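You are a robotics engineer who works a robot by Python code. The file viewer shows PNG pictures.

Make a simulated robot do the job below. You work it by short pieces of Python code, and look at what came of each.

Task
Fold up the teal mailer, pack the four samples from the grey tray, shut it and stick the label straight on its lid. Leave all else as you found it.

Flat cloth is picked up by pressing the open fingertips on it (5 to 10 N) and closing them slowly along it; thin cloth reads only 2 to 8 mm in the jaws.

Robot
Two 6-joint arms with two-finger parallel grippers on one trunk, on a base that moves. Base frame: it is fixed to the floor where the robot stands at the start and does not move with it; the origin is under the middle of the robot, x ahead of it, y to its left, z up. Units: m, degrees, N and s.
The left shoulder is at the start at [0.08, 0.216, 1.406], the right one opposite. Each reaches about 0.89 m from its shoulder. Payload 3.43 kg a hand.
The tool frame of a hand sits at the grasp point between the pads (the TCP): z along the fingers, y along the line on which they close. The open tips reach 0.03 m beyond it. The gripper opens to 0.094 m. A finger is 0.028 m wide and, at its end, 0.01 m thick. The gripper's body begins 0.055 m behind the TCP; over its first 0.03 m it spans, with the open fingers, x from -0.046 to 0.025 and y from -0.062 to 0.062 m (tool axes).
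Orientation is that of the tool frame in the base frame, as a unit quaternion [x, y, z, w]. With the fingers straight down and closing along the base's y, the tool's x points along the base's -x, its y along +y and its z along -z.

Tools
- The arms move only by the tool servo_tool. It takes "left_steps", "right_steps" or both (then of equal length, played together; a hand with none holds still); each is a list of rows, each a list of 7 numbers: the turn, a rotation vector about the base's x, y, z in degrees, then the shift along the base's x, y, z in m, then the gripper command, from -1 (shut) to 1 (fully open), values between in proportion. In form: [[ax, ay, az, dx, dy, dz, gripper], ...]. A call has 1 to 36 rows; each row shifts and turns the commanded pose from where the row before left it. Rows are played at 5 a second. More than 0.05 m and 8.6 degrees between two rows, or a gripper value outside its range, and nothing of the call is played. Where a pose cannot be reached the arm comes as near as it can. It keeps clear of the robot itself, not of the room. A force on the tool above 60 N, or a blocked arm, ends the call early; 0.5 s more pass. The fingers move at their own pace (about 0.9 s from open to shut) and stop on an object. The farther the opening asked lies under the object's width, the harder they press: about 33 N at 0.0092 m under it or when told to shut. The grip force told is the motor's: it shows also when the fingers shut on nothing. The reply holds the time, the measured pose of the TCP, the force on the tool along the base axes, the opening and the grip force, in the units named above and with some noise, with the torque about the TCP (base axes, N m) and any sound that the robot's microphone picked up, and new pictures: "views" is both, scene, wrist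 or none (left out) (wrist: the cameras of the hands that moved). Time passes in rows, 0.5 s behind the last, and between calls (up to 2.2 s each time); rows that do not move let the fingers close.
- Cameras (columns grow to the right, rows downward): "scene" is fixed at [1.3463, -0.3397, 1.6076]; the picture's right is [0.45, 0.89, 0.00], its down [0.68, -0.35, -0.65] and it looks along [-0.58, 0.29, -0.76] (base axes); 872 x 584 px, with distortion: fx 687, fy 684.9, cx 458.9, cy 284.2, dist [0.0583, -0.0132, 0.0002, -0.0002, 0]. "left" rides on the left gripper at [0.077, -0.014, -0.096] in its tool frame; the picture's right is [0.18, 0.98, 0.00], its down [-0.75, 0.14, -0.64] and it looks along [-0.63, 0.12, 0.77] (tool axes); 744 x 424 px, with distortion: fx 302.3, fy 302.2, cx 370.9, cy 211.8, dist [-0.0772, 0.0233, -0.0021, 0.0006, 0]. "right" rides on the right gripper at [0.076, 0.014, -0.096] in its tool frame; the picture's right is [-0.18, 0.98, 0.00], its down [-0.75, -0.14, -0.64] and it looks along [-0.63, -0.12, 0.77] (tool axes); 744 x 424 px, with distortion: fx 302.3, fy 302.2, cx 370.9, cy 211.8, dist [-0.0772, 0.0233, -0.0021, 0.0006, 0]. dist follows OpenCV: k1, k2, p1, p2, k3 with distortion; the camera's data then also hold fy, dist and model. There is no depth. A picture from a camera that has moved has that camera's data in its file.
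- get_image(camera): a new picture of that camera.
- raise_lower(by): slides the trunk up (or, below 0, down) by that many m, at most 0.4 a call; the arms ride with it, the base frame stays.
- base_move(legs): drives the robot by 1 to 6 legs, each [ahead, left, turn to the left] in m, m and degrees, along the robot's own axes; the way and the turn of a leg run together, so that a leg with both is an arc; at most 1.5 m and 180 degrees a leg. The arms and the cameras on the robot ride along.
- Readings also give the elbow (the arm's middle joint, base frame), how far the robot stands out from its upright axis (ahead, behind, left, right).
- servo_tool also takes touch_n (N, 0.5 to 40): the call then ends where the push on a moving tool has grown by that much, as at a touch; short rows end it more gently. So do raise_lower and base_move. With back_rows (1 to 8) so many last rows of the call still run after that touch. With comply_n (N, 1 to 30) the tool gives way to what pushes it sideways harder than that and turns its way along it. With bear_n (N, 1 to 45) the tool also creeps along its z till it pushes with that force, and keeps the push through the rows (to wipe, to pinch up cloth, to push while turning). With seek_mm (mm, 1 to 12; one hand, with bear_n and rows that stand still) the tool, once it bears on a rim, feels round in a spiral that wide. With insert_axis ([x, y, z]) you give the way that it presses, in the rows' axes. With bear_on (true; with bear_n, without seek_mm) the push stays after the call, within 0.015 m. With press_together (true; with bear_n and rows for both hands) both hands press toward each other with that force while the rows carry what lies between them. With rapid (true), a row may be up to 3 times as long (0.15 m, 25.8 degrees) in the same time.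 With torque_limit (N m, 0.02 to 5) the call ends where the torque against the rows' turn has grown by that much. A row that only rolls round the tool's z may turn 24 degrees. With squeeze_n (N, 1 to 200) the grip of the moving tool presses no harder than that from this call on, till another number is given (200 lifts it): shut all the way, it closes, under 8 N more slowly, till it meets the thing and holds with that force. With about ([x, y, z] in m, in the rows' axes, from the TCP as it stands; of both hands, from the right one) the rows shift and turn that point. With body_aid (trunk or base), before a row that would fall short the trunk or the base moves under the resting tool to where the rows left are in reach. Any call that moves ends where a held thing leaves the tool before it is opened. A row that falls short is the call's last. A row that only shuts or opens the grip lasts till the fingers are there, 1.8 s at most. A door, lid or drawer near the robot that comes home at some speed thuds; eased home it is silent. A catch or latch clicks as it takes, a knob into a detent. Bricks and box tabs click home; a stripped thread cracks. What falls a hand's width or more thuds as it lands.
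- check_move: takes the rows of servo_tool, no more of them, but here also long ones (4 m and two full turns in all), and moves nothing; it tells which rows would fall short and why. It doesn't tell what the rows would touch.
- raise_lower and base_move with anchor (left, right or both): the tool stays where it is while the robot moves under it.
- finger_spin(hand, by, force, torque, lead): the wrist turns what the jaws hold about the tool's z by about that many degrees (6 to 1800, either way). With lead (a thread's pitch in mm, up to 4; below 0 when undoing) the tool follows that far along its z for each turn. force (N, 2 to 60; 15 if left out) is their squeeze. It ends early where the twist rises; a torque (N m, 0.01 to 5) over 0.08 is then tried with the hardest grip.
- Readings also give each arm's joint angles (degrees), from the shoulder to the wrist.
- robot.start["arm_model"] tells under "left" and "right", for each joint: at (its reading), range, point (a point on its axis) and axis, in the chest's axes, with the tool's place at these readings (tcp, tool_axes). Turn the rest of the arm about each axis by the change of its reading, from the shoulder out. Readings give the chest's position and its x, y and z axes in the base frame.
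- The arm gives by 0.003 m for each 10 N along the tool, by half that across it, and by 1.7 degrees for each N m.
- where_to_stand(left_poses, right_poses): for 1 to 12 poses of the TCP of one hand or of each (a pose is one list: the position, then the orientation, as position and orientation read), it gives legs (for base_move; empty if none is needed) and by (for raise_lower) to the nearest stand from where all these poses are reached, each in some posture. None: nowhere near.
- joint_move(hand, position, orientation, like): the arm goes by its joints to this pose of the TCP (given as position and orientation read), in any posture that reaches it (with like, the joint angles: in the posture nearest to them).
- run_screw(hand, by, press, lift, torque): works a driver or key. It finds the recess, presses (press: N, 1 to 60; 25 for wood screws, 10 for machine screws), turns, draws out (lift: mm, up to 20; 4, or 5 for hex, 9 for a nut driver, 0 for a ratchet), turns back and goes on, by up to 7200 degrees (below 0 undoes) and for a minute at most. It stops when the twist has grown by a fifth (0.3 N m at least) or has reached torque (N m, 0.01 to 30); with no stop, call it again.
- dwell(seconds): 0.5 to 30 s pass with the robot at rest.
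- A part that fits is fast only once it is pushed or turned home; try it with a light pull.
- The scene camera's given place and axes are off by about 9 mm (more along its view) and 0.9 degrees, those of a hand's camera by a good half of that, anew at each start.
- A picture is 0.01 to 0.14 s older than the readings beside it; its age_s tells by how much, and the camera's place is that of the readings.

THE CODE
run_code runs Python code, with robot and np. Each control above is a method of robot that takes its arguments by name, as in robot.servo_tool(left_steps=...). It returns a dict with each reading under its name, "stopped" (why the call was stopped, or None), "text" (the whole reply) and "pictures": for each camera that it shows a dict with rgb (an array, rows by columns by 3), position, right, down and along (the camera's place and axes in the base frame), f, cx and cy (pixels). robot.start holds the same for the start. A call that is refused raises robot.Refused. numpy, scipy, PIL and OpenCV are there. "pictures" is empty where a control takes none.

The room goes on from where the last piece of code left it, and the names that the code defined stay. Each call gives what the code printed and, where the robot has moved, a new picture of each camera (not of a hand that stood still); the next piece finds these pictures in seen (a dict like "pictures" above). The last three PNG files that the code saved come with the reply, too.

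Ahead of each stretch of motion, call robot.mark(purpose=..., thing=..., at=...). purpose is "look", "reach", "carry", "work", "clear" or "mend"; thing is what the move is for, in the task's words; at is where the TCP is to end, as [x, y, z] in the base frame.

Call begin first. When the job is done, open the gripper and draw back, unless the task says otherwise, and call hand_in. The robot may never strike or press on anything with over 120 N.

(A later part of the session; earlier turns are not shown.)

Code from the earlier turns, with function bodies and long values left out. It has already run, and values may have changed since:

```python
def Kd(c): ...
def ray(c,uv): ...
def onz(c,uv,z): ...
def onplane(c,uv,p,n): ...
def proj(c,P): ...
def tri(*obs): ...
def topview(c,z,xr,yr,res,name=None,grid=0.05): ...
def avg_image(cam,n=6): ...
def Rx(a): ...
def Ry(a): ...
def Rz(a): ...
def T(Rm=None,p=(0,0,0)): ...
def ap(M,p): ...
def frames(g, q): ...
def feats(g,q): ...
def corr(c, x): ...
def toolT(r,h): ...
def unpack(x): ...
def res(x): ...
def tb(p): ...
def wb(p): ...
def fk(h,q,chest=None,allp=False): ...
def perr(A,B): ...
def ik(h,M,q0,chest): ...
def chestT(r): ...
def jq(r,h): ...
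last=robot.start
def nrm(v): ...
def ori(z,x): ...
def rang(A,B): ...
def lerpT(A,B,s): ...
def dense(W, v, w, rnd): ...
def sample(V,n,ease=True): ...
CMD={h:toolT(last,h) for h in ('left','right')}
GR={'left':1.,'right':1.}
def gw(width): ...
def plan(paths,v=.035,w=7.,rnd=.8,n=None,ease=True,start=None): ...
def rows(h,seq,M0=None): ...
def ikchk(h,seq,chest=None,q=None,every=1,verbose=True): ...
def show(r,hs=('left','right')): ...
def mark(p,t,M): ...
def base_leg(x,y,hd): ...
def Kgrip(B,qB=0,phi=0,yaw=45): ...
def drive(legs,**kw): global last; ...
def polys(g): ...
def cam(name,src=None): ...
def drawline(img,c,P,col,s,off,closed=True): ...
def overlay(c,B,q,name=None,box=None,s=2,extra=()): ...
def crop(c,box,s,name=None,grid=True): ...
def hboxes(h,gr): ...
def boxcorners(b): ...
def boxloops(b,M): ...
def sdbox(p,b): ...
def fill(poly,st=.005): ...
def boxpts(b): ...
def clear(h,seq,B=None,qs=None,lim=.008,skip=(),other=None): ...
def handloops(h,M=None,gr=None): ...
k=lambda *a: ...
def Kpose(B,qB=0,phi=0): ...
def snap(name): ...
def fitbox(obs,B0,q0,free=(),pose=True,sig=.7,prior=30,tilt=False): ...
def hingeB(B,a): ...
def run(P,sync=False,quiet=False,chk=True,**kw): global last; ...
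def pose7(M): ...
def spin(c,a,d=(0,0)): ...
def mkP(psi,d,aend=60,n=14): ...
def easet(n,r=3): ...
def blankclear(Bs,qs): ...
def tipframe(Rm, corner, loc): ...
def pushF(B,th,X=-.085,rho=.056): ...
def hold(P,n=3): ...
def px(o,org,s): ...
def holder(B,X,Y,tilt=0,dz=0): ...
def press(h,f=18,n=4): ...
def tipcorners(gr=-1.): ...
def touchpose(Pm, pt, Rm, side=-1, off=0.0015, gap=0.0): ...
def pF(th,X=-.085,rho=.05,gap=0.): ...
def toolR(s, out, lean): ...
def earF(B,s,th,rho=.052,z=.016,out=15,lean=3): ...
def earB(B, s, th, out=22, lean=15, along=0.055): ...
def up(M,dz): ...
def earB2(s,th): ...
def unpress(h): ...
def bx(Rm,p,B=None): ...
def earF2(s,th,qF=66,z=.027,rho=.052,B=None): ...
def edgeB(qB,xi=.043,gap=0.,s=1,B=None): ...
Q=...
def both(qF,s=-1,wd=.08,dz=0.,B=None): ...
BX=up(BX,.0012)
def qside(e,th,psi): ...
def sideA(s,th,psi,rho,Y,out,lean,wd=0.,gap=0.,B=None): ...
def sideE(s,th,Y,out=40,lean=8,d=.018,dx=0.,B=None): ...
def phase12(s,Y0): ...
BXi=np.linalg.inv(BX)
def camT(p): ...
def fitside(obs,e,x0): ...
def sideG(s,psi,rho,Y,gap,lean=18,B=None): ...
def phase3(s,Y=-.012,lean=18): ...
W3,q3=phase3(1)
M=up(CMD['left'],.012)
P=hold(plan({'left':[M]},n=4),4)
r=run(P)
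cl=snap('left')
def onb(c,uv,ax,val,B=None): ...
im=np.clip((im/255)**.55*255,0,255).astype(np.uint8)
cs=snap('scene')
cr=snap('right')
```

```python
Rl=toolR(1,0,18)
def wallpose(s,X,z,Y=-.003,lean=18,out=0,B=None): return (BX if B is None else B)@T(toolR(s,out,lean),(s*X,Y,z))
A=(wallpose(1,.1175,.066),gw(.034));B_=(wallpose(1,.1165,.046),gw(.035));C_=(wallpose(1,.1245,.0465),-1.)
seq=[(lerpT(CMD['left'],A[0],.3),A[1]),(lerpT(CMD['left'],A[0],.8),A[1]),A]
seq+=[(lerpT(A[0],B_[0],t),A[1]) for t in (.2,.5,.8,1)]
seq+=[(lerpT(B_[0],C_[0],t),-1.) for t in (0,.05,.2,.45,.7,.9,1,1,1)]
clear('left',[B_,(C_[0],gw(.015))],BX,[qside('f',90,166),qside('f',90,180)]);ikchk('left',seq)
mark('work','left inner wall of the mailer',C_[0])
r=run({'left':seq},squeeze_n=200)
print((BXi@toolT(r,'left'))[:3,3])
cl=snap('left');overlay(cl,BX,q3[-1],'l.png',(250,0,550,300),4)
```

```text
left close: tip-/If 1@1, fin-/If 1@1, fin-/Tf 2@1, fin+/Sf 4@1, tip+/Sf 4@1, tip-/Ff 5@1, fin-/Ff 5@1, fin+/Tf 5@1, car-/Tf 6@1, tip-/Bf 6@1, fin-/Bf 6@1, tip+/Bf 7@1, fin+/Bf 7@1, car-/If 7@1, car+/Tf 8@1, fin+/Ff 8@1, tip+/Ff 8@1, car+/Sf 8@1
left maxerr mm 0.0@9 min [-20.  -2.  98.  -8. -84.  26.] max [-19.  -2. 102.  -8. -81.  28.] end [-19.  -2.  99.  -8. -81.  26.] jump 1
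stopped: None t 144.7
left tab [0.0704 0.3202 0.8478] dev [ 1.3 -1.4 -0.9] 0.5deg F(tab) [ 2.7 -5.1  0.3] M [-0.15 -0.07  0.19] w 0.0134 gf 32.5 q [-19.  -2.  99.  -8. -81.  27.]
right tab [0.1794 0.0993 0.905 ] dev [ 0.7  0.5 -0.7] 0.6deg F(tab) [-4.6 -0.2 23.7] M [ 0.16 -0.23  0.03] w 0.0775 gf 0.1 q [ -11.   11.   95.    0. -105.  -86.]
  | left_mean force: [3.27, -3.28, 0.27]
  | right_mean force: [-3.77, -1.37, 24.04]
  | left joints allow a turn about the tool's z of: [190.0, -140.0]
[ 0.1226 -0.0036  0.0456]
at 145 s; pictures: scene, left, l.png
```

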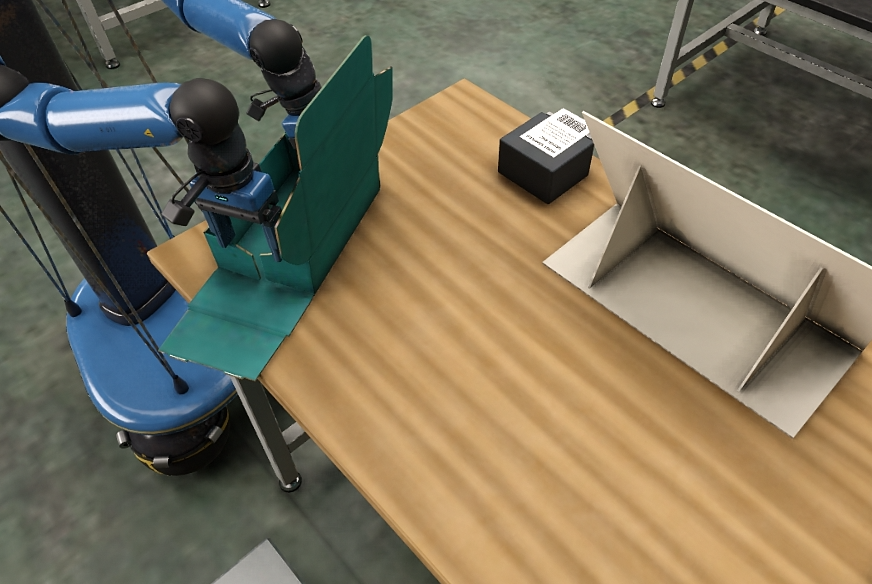

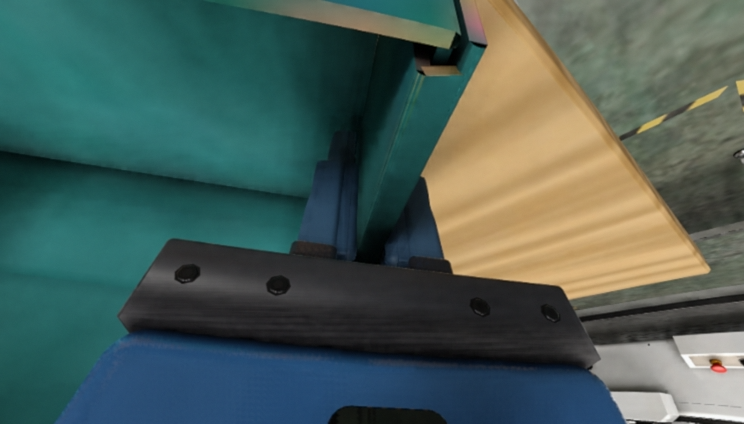

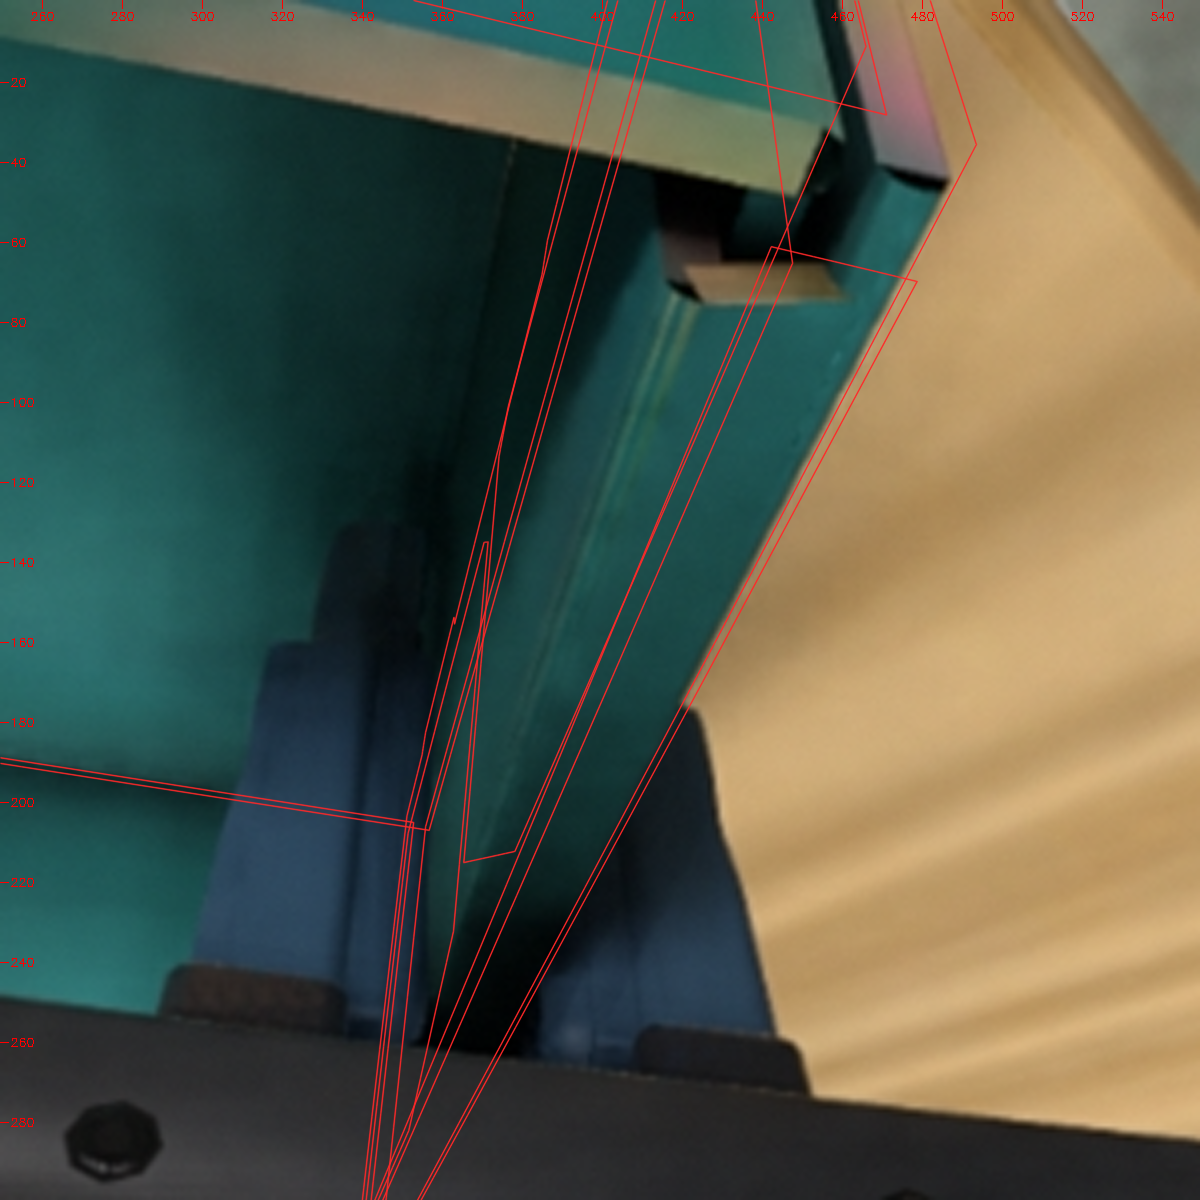

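```python
def gam(c,p=.5): return np.clip((c['rgb']/255)**p*255,0,255).astype(np.uint8)
def avgsnap(name,n=6):
    cs_=[snap(name) for i in range(n)];c=dict(cs_[0]);c['rgb']=np.mean([x['rgb'] for x in cs_],0).astype(np.uint8);return c
cl=avgsnap('left')
crop(gam(cl,.45),(320,20,500,170),7,'l.png')
for uv in ((377.5,36),(372,66),(364,110)): print(onb(cl,uv,2,0.),onb(cl,uv,2,0.003))
for uv in ((417,71),(424,75),(461,74)): print(onb(cl,uv,1,.078))
for uv in ((471,41),(486,45)): print(onb(cl,uv,1,.083))
print(r['text'])
```

```text
[0.1155 0.0388 0.    ] [0.1154 0.0404 0.003 ]
[0.1158 0.026  0.    ] [0.1157 0.0279 0.003 ]
[0.1164 0.0027 0.    ] [0.1163 0.0052 0.003 ]
[0.1168 0.078  0.0811]
[0.1177 0.078  0.0816]
[0.1229 0.078  0.0795]
[0.1218 0.083  0.0808]
[0.1237 0.083  0.0808]
time_s: 144.7
left_position: [0.4468, -0.1221, 0.8478]
left_orientation: [-0.367, 0.917, 0.054, 0.147]
left_ft_force: [4.1, -4.1, 0.3]
left_mean force: [3.27, -3.28, 0.27]
left_moment: [-0.12, -0.11, 0.19]
left_gripper_width: 0.0134
left_finger_force: 32.5
left_joint angles: [-18.9, -2.3, 0.0, 99.0, -7.6, -80.6, 26.8]
left_elbow: [0.0953, -0.258, 1.0398]
right_position: [0.615, -0.3021, 0.905]
right_orientation: [0.919, -0.395, 0.003, -0.009]
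right_ft_force: [-4.4, -1.5, 23.7]
right_mean force: [-3.77, -1.37, 24.04]
right_still pressing with: 24
right_moment: [0.22, -0.17, 0.03]
right_gripper_width: 0.0775
right_finger_force: 0.1
right_joint angles: [-11.2, 11.4, 0.0, 94.7, 0.1, -105.1, -86.4]
right_elbow: [0.402, -0.535, 1.0577]
left joints allow a turn about the tool's z of: [190.0, -140.0]
trunk travel left (down, up): [-0.737, 0.103]
robot x, y, heading: [0.1329, -0.4883, 36.0]
stands out: [0.552, 0.392, 0.365, 0.351]
chest position: [0.1334, -0.488, 1.4049]
chest axes: [[0.81, 0.5864, 0.0025], [-0.5864, 0.81, -0.0001], [-0.002, -0.0014, 1.0]]
at 145 s; pictures: l.png
```

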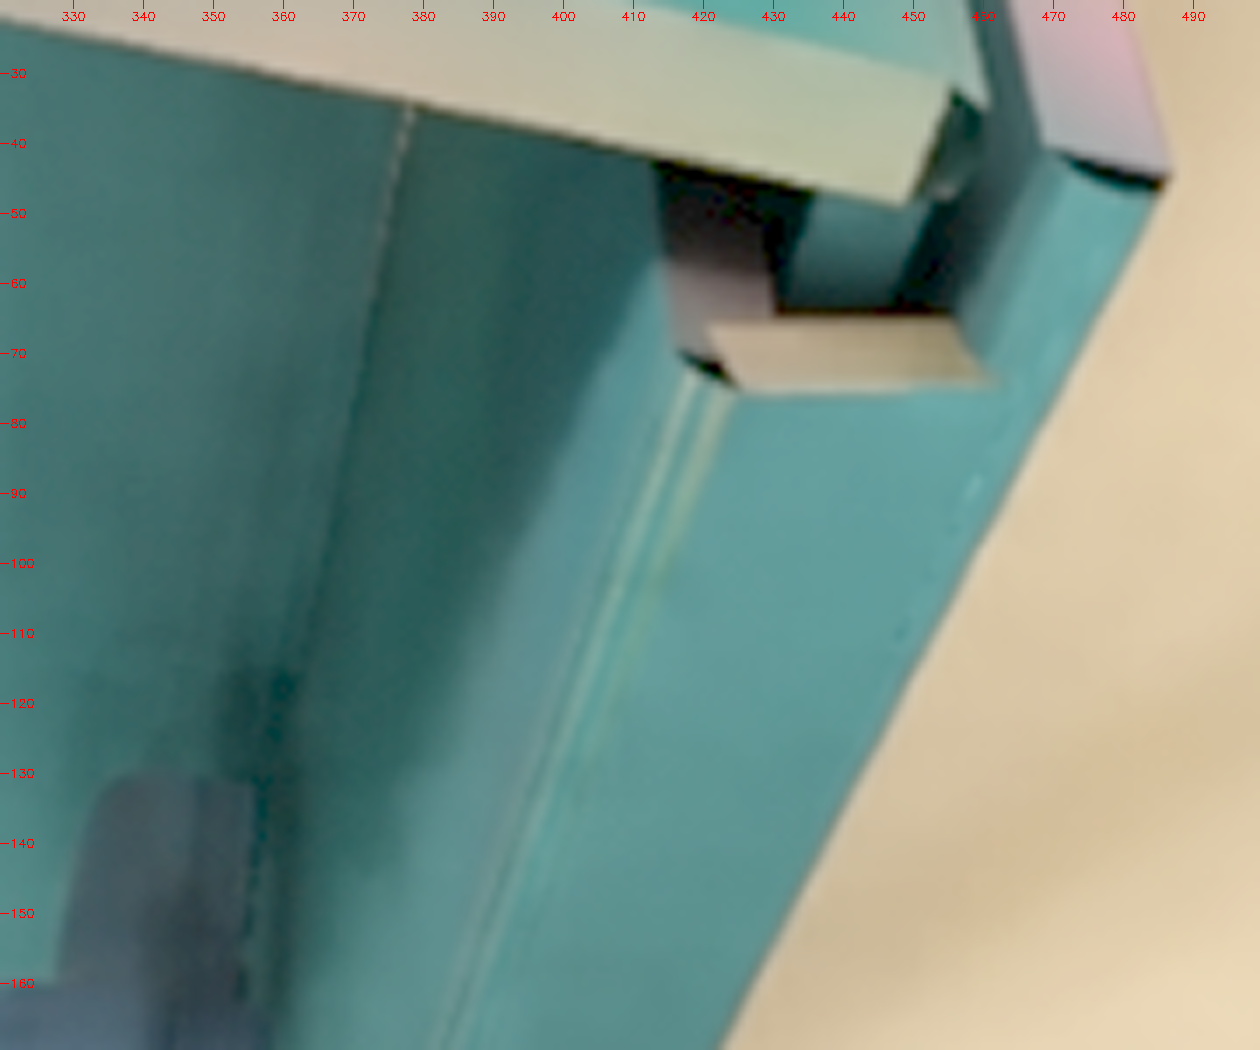

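```python
def about(M,Rb,pb,B=None):
    B=BX if B is None else B
    return B@T(None,pb)@T(Rb)@T(None,-np.array(pb))@np.linalg.inv(B)@M
M=about(CMD['left'],Ry(-4.5),(.1235,0,.062))
M=T(None,BX[:3,0]*-.001)@M
P=hold(plan({'left':[M]},n=5),3)
mark('work','left inner wall of the mailer',M)
r=run(P)
print((BXi@toolT(r,'left'))[:3,3])
cl=avgsnap('left')
crop(gam(cl,.45),(300,0,520,180),6,'l.png')
```

```text
stopped: None t 146.4
left tab [0.0697 0.3204 0.8506] dev [ 0.8 -1.4  1.8] 2.3deg F(tab) [-0.1  0.2  4.1] M [-1.18 -0.32 -0.14] w 0.0133 gf 33.0 q [-20.  -2.  98. -10. -82.  27.]
right tab [0.1795 0.099  0.905 ] dev [ 0.8  0.3 -0.7] 0.7deg F(tab) [-1.8 -1.3 22.9] M [ 0.1  -0.26  0.02] w 0.0775 gf 0.0 q [ -11.   11.   95.   -0. -105.  -86.]
  | left_mean force: [-0.25, -0.27, 4.25]
  | right_mean force: [-1.27, -2.33, 23.31]
  | left joints allow a turn about the tool's z of: [200.0, -140.0]
[ 0.1231 -0.0031  0.0484]
at 146 s; pictures: scene, l.png
```

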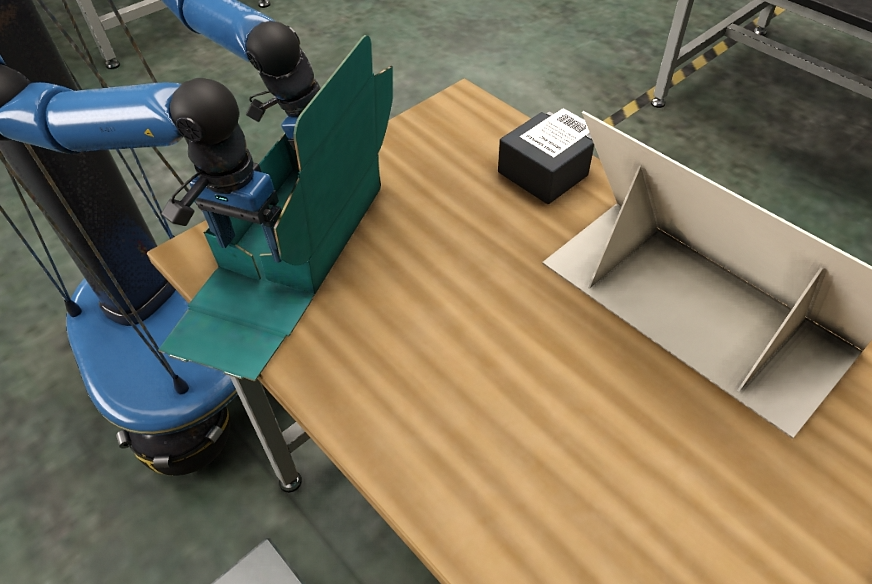

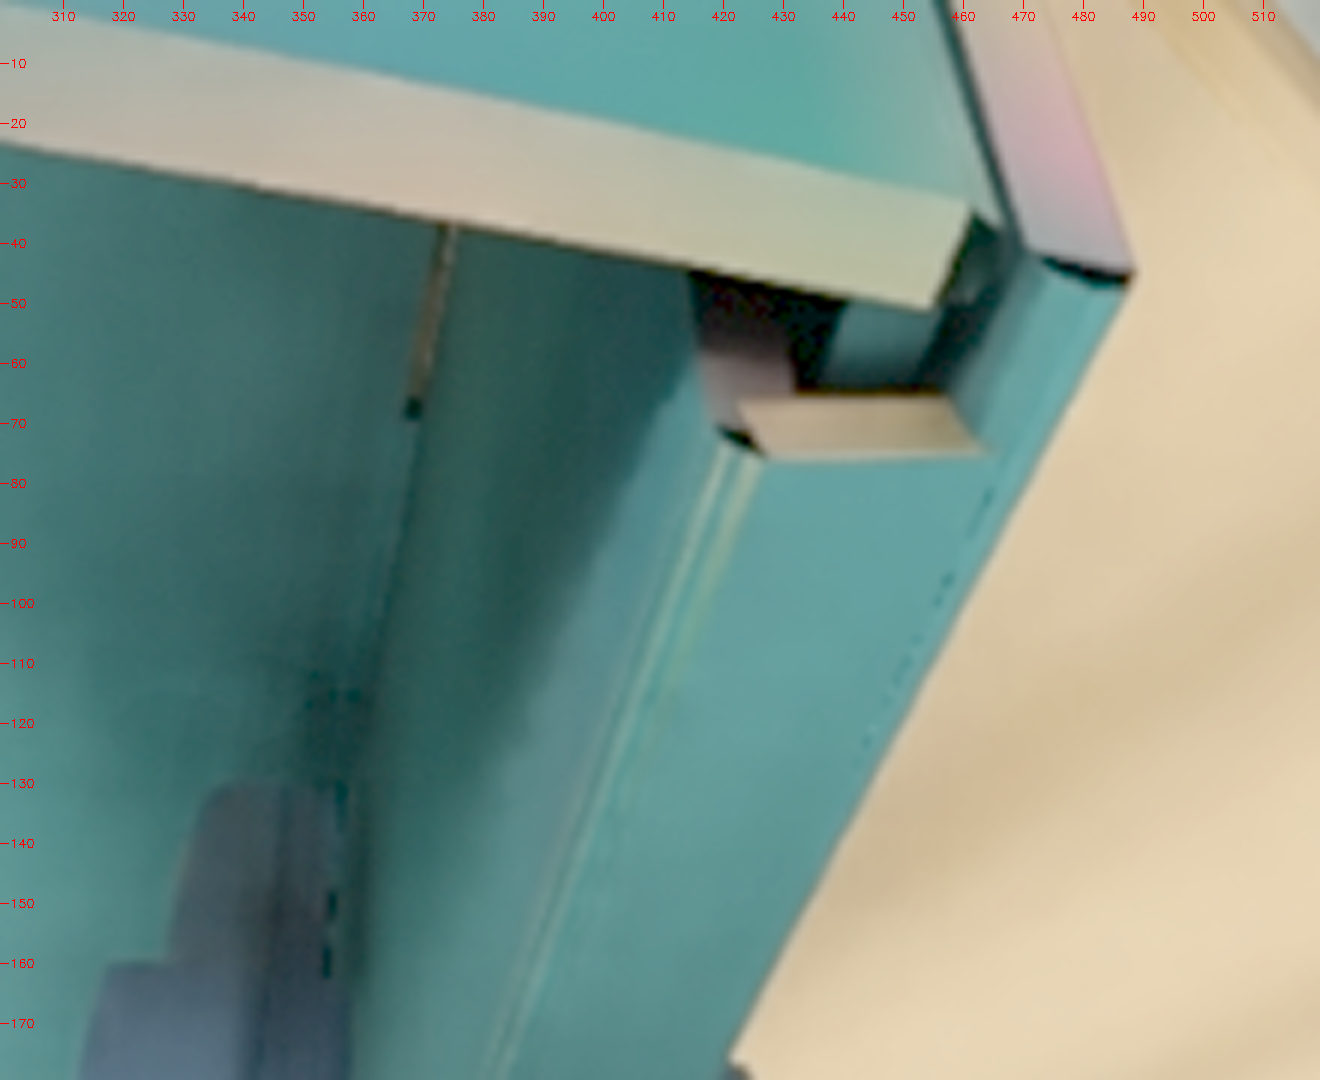

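```python
M=up(about(CMD['left'],Ry(2.),(.1235,0,.062)),-.016)
P={'left':[(CMD['left'],-1.)]*2+hold(plan({'left':[M]},n=7),3)['left']}
mark('work','left side wall of the mailer',M)
r=run(P,squeeze_n=10)
print((BXi@toolT(r,'left'))[:3,3])
cl=avgsnap('left')
crop(gam(cl,.45),(300,0,540,200),5,'l.png')
```

```text
stopped: None t 148.9
left tab [0.0719 0.3213 0.8381] dev [ 2.8 -0.   5.3] 1.1deg F(tab) [ 1.   0.8 14. ] M [-0.38 -0.11 -0.03] w 0.0145 gf 8.1 q [-20.  -2.  96. -10. -79.  28.]
right tab [0.1794 0.0993 0.905 ] dev [ 0.7  0.5 -0.7] 0.6deg F(tab) [-2.7  0.3 25. ] M [ 0.1  -0.22  0.01] w 0.0775 gf 0.0 q [ -11.   12.   94.    0. -105.  -86.]
  | left_mean force: [-0.18, 0.84, 13.66]
  | right_mean force: [-2.31, -0.3, 24.89]
  | left joints allow a turn about the tool's z of: [200.0, -140.0]
  | heard: click, click
[ 0.1229 -0.0055  0.0359]
at 149 s; pictures: scene, left, l.png
```

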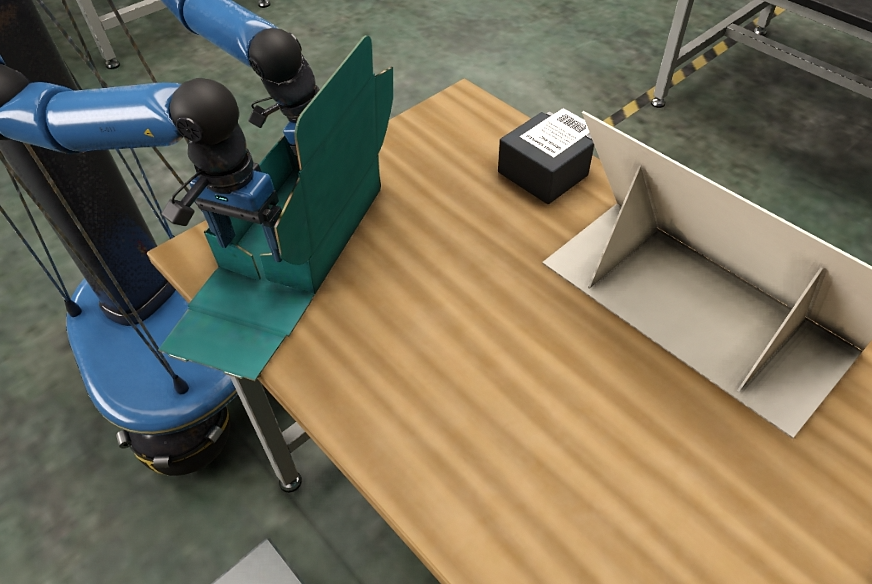

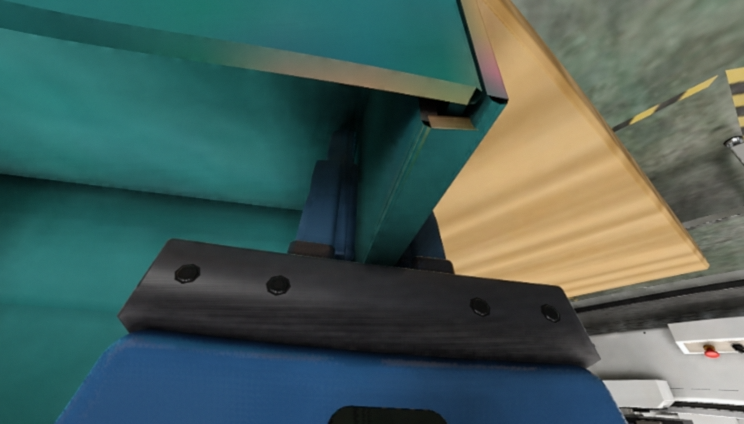

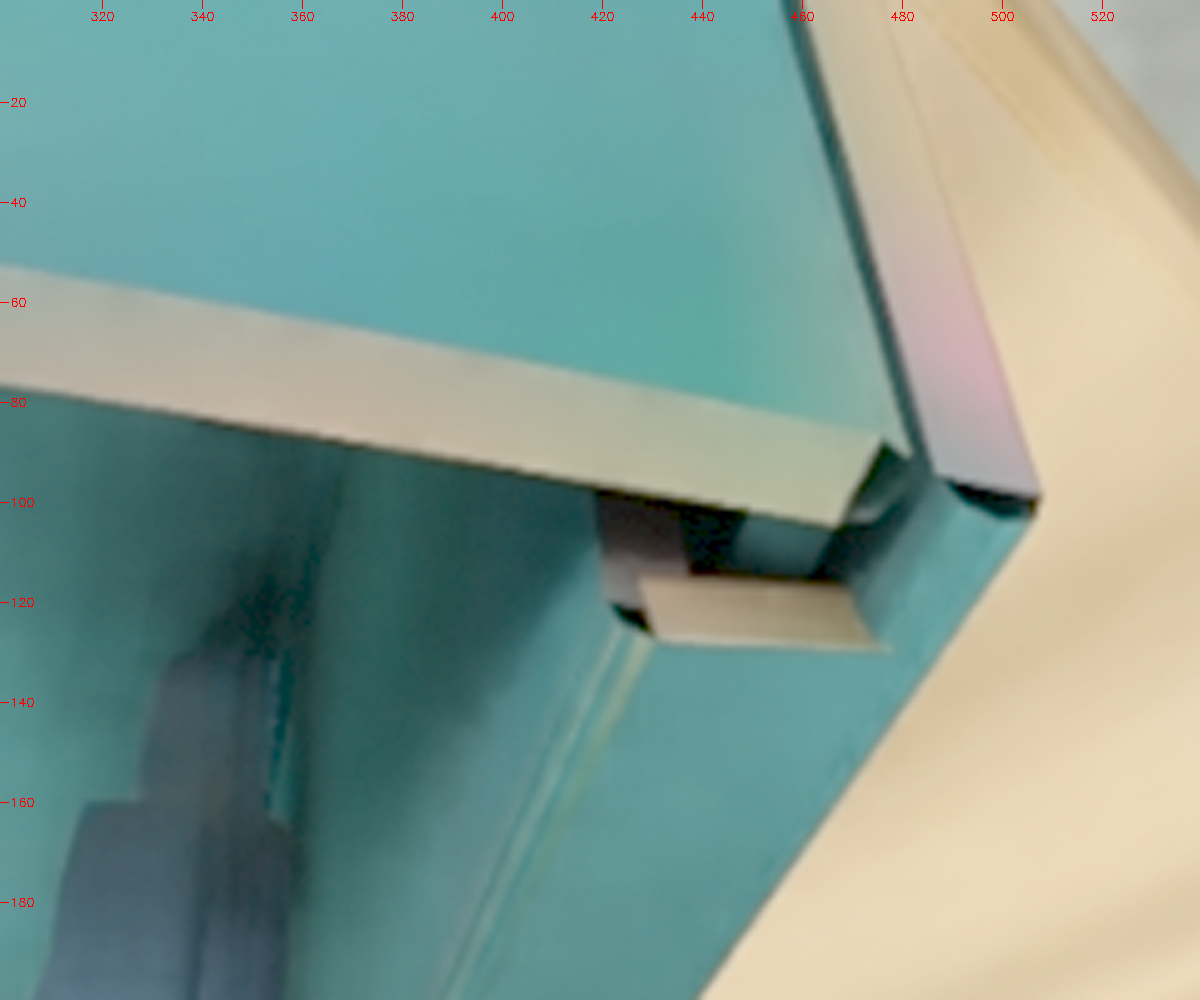

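```python
Q.update(Sf=90,Tf=90,If=90,Ff=90,Bf=90)
cs=avgsnap('scene');cr=avgsnap('right')
overlay(cs,BX,Q,'s.png',(140,200,340,400),6)
overlay(cr,BX,Q,'r.png',(180,0,600,240),3.5) if False else overlay(cr,BX,Q,'r.png',(180,0,600,240),3)
cl=avgsnap('left');overlay(cl,BX,Q,'l.png',None,2)
```

```text
at 149 s; pictures: s.png, r.png, l.png
```

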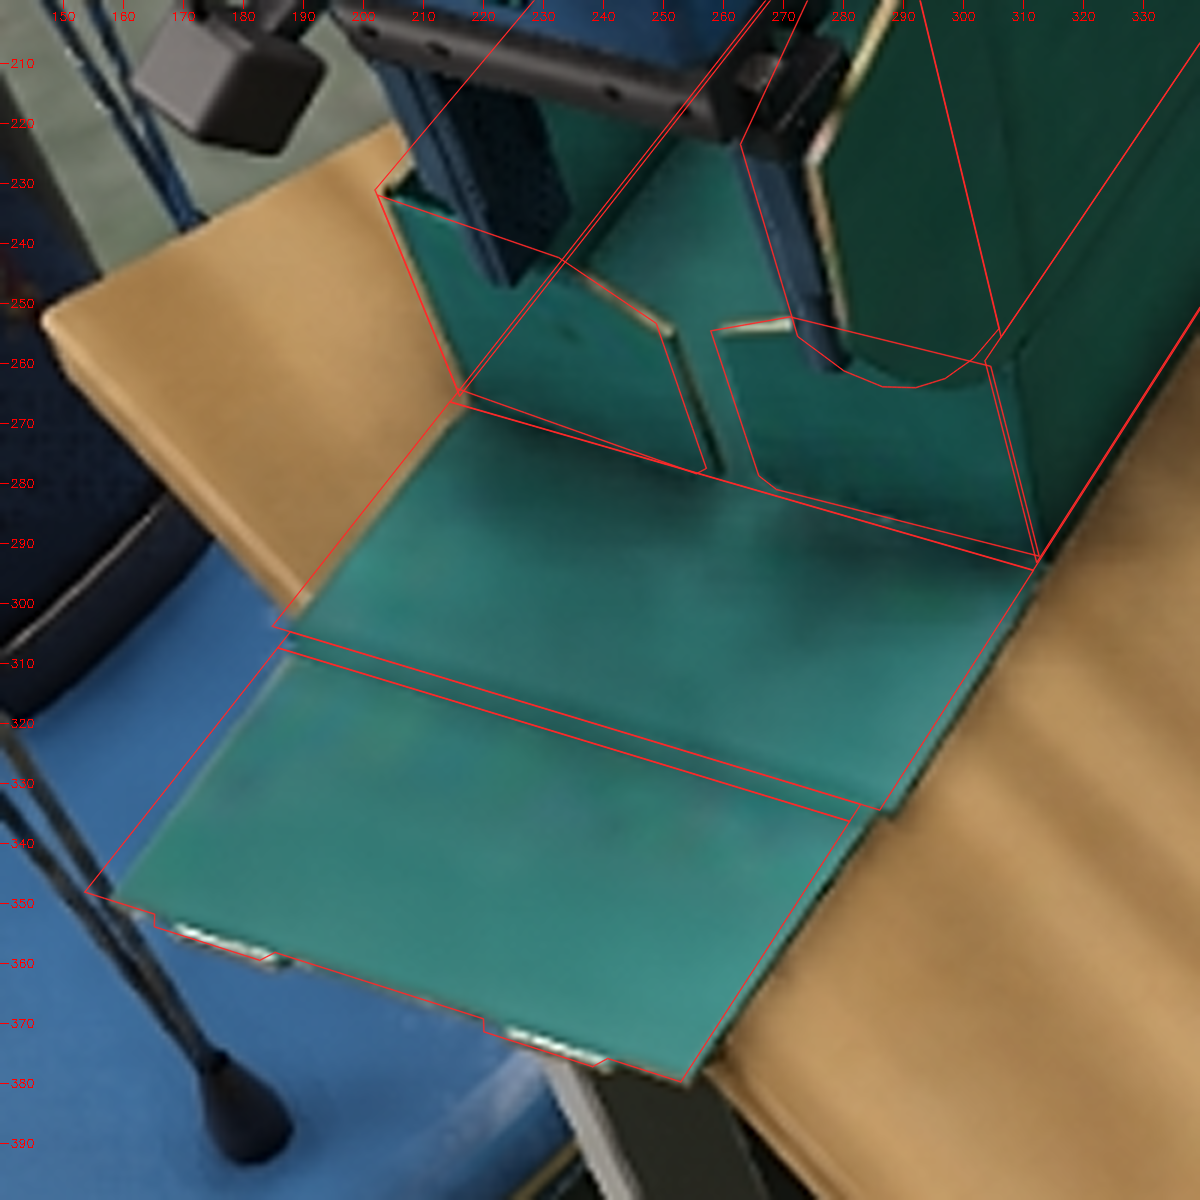

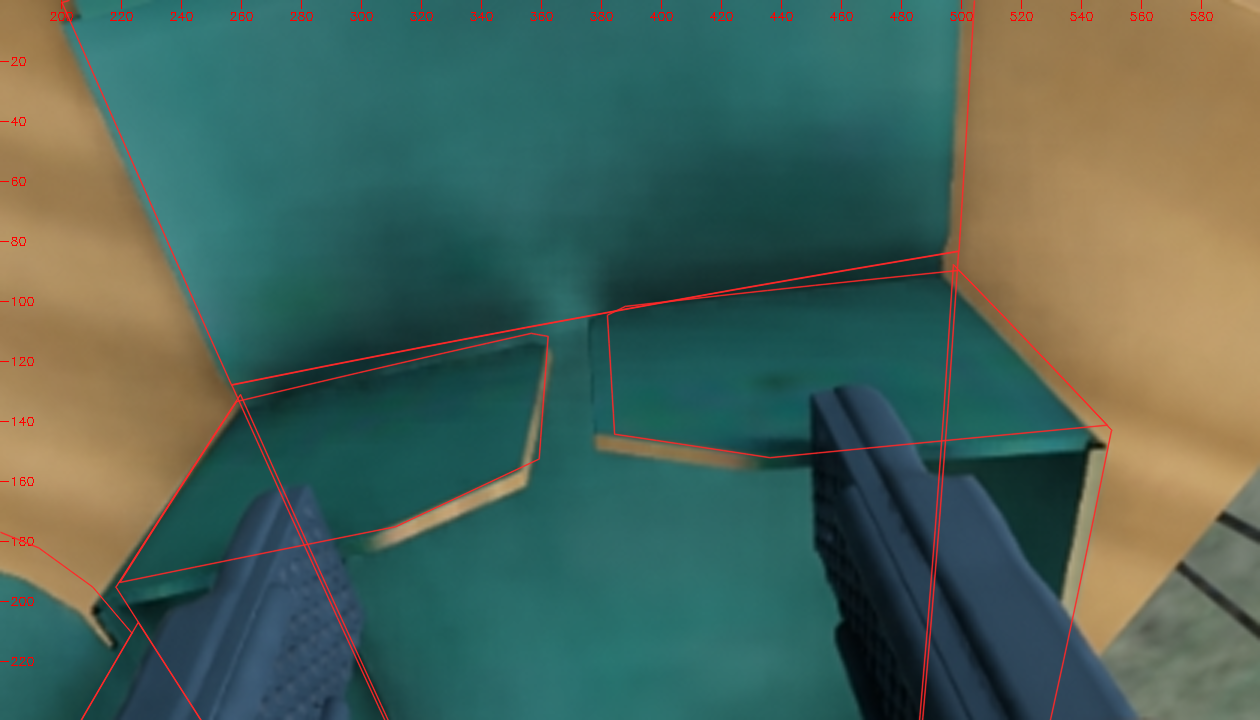

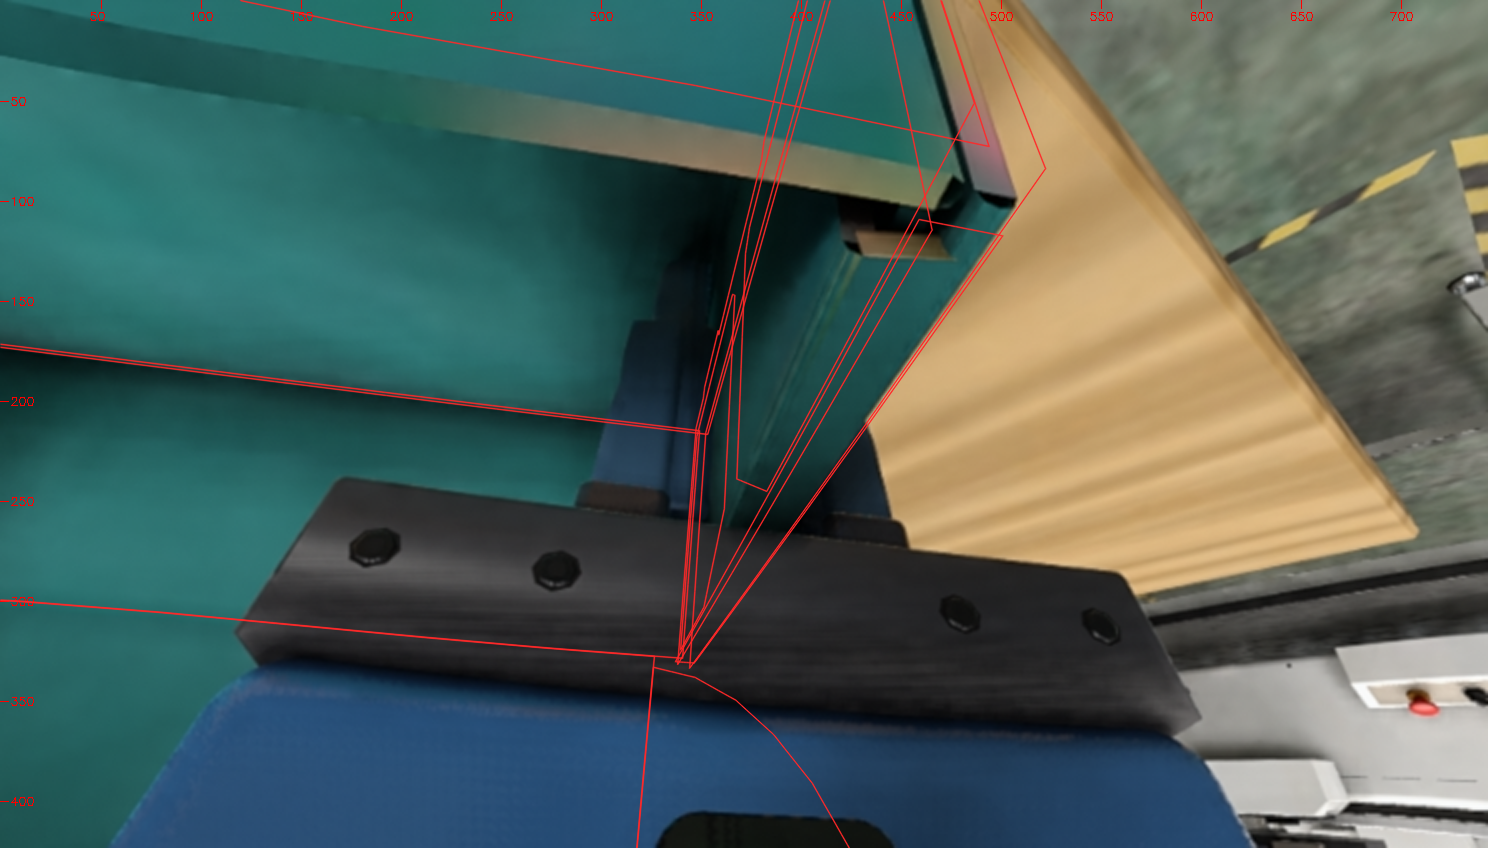

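```python
BX=BX@T(None,(.0005,-.002,0));BXi=np.linalg.inv(BX)
M=up(about(CMD['left'],Ry(1.5),(.1235,0,.062)),-.005)
P=hold(plan({'left':[M]},n=3),2)
mark('work','left side wall of the mailer',M)
r=run(P)
print((BXi@toolT(r,'left'))[:3,3])
cl=avgsnap('left')
crop(gam(cl,.45),(300,0,540,200),5,'l.png')
```

```text
stopped: None t 150.2
left tab [0.0703 0.3206 0.8362] dev [ 0.7 -0.   8.4] 0.5deg F(tab) [-2.7  2.1 20.1] M [-0.3   0.12 -0.02] w 0.0141 gf 9.4 q [-19.  -2.  96.  -9. -79.  28.]
right tab [0.1794 0.0993 0.905 ] dev [ 0.7  0.5 -0.7] 0.6deg F(tab) [-0.8  0.9 23.4] M [ 0.1  -0.22  0.02] w 0.0775 gf 0.0 q [ -11.   12.   94.    0. -105.  -86.]
  | left_mean force: [-2.66, 1.09, 20.78]
  | right_mean force: [-0.68, 0.5, 23.84]
  | left joints allow a turn about the tool's z of: [200.0, -140.0]
[ 0.1225 -0.0016  0.034 ]
at 150 s; pictures: scene, l.png
```

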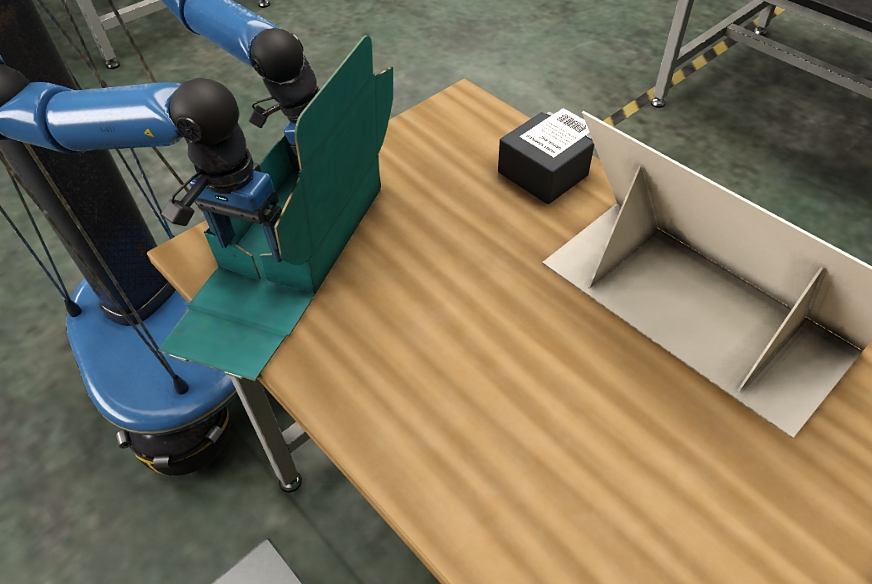

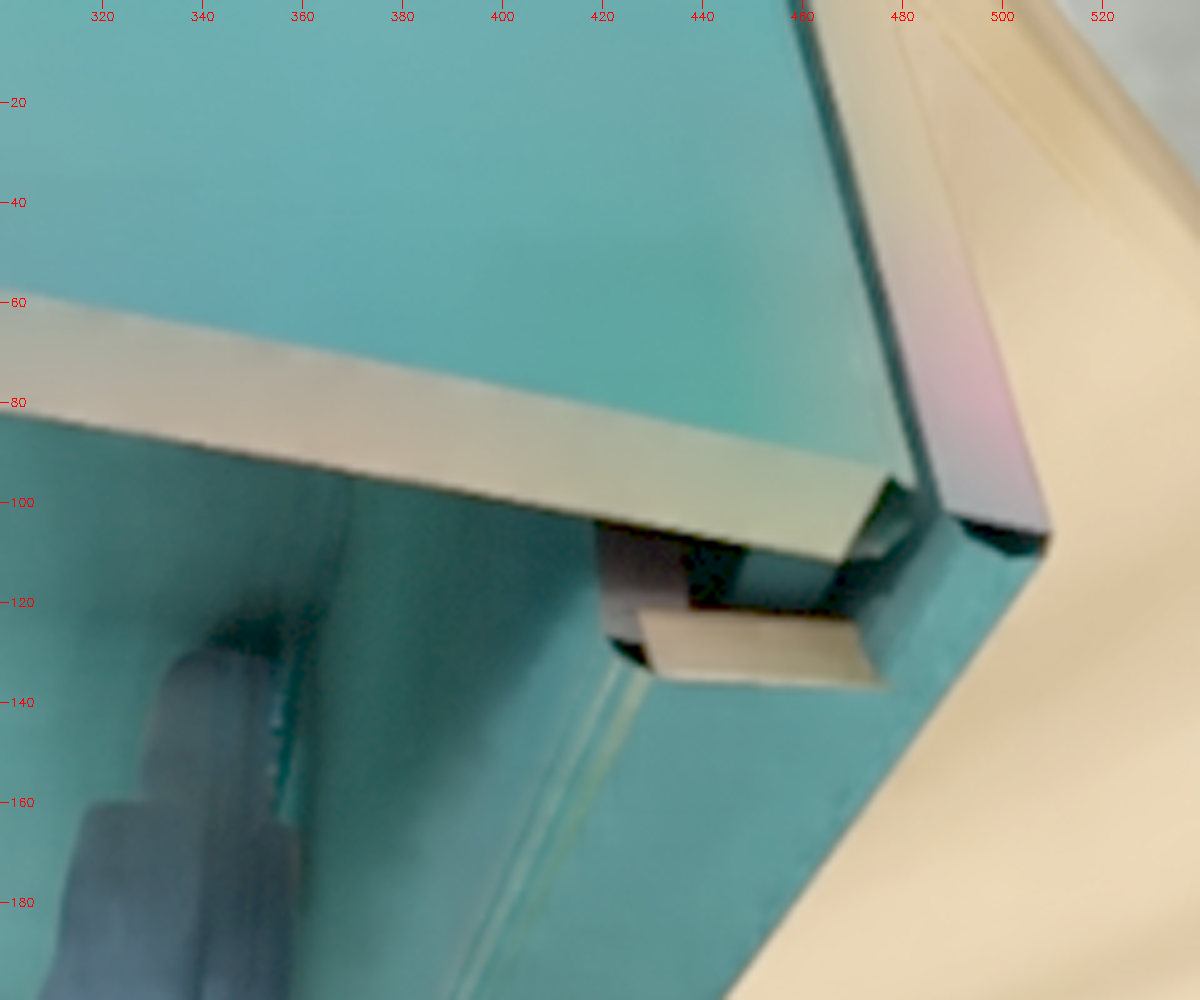

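```python
Q.update(B=88,F=90)
unpress('right')
W,qs=phase12(-1,0.)
Mr=toolT(last,'right');E0=W[0][0]
def shift(M,d,B=None): return T(None,(BX if B is None else B)[:3,:3]@np.array(d,float))@M
w1=up(Mr,.016)
w2=lerpT(w1,E0,.45);w2[:3,3]=ap(BX,(-.215,.015,.118))
w3=lerpT(w1,E0,.9);w3[:3,3]=ap(BX,(-.322,.008,.052))
w4=shift(E0,(-.016,.002,.006))
PA=plan({'right':[(w1,GR['right']),(w2,gw(.03)),(w3,-1.),(w4,-1.),W[0]]},v=.03,w=8)
for M,gr in PA['right']: 
    Mb=BXi@M;print(Mb[:3,3].round(4),Mb[:3,2].round(2),Mb[:3,0].round(2),round(gr,2))
oth=(toolT(last,'left'),gw(.014))
clear('right',PA['right'],BX,Q,other=oth);Qr,E=ikchk('right',PA['right'])
clear('right',W,BX,qs,other=oth);Qr,E=ikchk('right',W,q=Qr[-1]);print(Qr.round())
print(robot.check_move(right_steps=rows('right',PA['right']+plan({'right':W[1:]},v=.03,rnd=0,start={'right':W[0]})['right']))['text'])
```

```text
[-0.1256  0.0004  0.1003] [ 0.   -0.02 -1.  ] [-1.    0.01 -0.  ] 0.69
[-0.1294  0.0011  0.1096] [ 0.02 -0.01 -1.  ] [-1.    0.04 -0.02] 0.64
[-0.1396  0.0028  0.1171] [ 0.05  0.01 -1.  ] [-0.99  0.12 -0.05] 0.52
[-0.1546  0.0052  0.1185] [ 0.1   0.04 -0.99] [-0.97  0.23 -0.09] 0.35
[-0.1704  0.0078  0.1184] [ 0.16  0.06 -0.99] [-0.93  0.35 -0.13] 0.16
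[-0.1862  0.0103  0.1182] [ 0.22  0.07 -0.97] [-0.87  0.46 -0.16] -0.02
[-0.2022  0.0126  0.1173] [ 0.28  0.07 -0.96] [-0.8   0.57 -0.19] -0.2
[-0.2191  0.0139  0.1131] [ 0.34  0.07 -0.94] [-0.71  0.67 -0.21] -0.36
[-0.2371  0.0135  0.1041] [ 0.39  0.06 -0.92] [-0.61  0.76 -0.22] -0.49
[-0.2557  0.0123  0.0929] [ 0.45  0.04 -0.89] [-0.51  0.83 -0.22] -0.6
[-0.2743  0.0111  0.0814] [ 0.5   0.02 -0.87] [-0.39  0.9  -0.21] -0.72
[-0.2928  0.0099  0.0697] [ 0.54 -0.02 -0.84] [-0.27  0.94 -0.19] -0.83
[-0.3092  0.0085  0.0563] [ 0.58 -0.05 -0.81] [-0.15  0.97 -0.17] -0.92
[-0.3175  0.0066  0.0369] [ 0.61 -0.09 -0.79] [-0.03  0.99 -0.14] -0.98
[-0.3141  0.0042  0.0165] [ 0.63 -0.12 -0.77] [ 0.04  0.99 -0.12] -1.0
[-0.3071  0.0025  0.0049] [ 0.63 -0.13 -0.76] [ 0.08  0.99 -0.11] -1.0
[-0.3037  0.0018  0.0004] [ 0.64 -0.14 -0.76] [ 0.09  0.99 -0.11] -1.0
right close: tip+/Fn -5@0, tip-/Bn -5@0, tip+/In 0@14, fin+/In 5@16
right maxerr mm 0.0@1 min [ -11.   11.   41.    0. -113.  -86.] max [ 29.  28.  96.  37. -88. -40.] end [ 28.  28.  41.  37. -88. -40.] jump 8
right close: tip+/In 1@12, fin+/In 3@5
right maxerr mm 0.0@8 min [ -13.    3.   41.   -2. -107.  -40.] max [ 28.  28. 114.  42. -88.   6.] end [-13.   3. 106.  -2. -91.   6.] jump 17
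[[  28.   28.   41.   37.  -88.  -40.]
 [  28.   25.   52.   37.  -94.  -35.]
 [  27.   22.   61.   38.  -99.  -31.]
 [  26.   20.   69.   39. -103.  -26.]
 [  24.   18.   77.   40. -106.  -21.]
 [  21.   14.   87.   42. -107.  -15.]
 [  16.    9.   99.   38. -105.   -8.]
 [   7.    5.  109.   25. -102.   -3.]
 [  -5.    3.  114.    9. -100.    1.]
 [ -12.    4.  113.   -1.  -99.    4.]
 [ -12.    3.  110.   -1.  -96.    4.]
 [ -13.    3.  108.   -2.  -94.    5.]
 [ -13.    3.  106.   -2.  -91.    6.]
 [ -13.    3.  106.   -2.  -91.    6.]]
every row is in reach
at 150 s; pictures: scene
```

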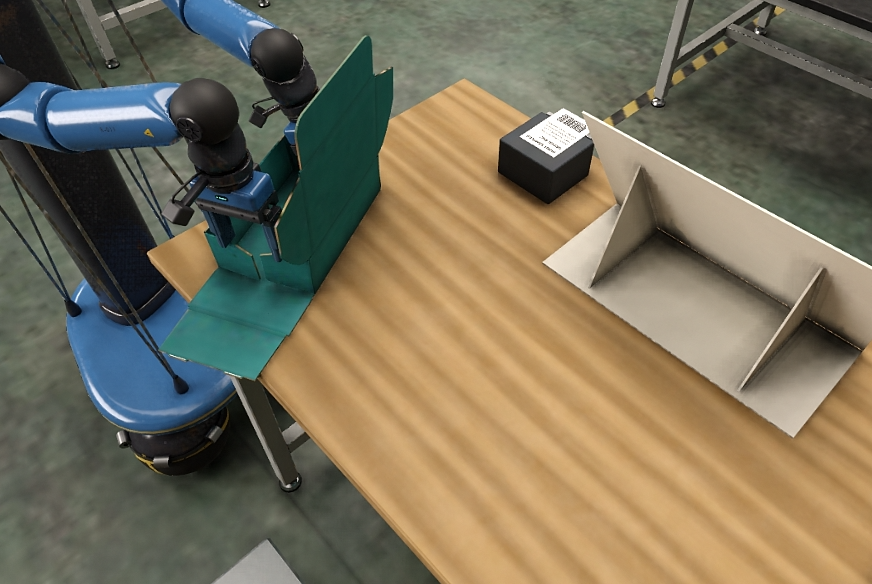

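```python
r=run({'left':[(CMD['left'],-1.)]*2},squeeze_n=32,quiet=True)
unpress('right');Mr=toolT(last,'right')
w1=up(Mr,.012);w1b=up(Mr,.028)
w2[:3,3]=ap(BX,(-.215,.015,.124));w3[:3,3]=ap(BX,(-.332,.008,.056));w4=shift(E0,(-.024,.002,.008))
PA=plan({'right':[(w1,GR['right']),(w1b,GR['right']),(w2,gw(.03)),(w3,-1.),(w4,-1.),(shift(E0,(-.002,0,.002)),-1.)]},v=.03,w=8)
clear('right',PA['right'],BX,Q,other=oth)
for M,gr in PA['right'][:4]: print((BXi@M)[:3,3].round(4))
mark('reach','right side flap of the mailer',E0)
r=run(PA)
cr=snap('right');overlay(cr,BX,Q,'r.png',None,2)
cs=snap('scene');overlay(cs,BX,Q,'s.png',(100,20,420,420),3)
```

```text
right close: tip+/Fn -4@0, tip-/Bn -3@0, tip+/In 2@16, fin+/In 8@16
[-0.125   0.0003  0.1016]
[-0.1271  0.0007  0.1148]
[-0.1353  0.0021  0.1266]
[-0.1501  0.0045  0.1286]
stopped: None t 155.3
left tab [0.0717 0.3201 0.8353] dev [ 2.2 -0.5  7.5] 0.5deg F(tab) [ 3.3  2.3 23.3] M [-0.87  1.64  0.02] w 0.0133 gf 32.6 q [-19.  -2.  96.  -8. -79.  27.]
right tab [ 0.2604 -0.0641  0.8016] dev [ 0.8 -0.6 -3. ] 1.0deg F(tab) [-0.6  0.5 -0.1] M [ 0.02 -0.03  0.02] w 0.0 gf 26.2 q [ 29.  29.  39.  37. -88. -42.]
  | right joints allow a turn about the tool's z of: [210.0, -130.0]
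at 155 s; pictures: scene, right, r.png, s.png
```

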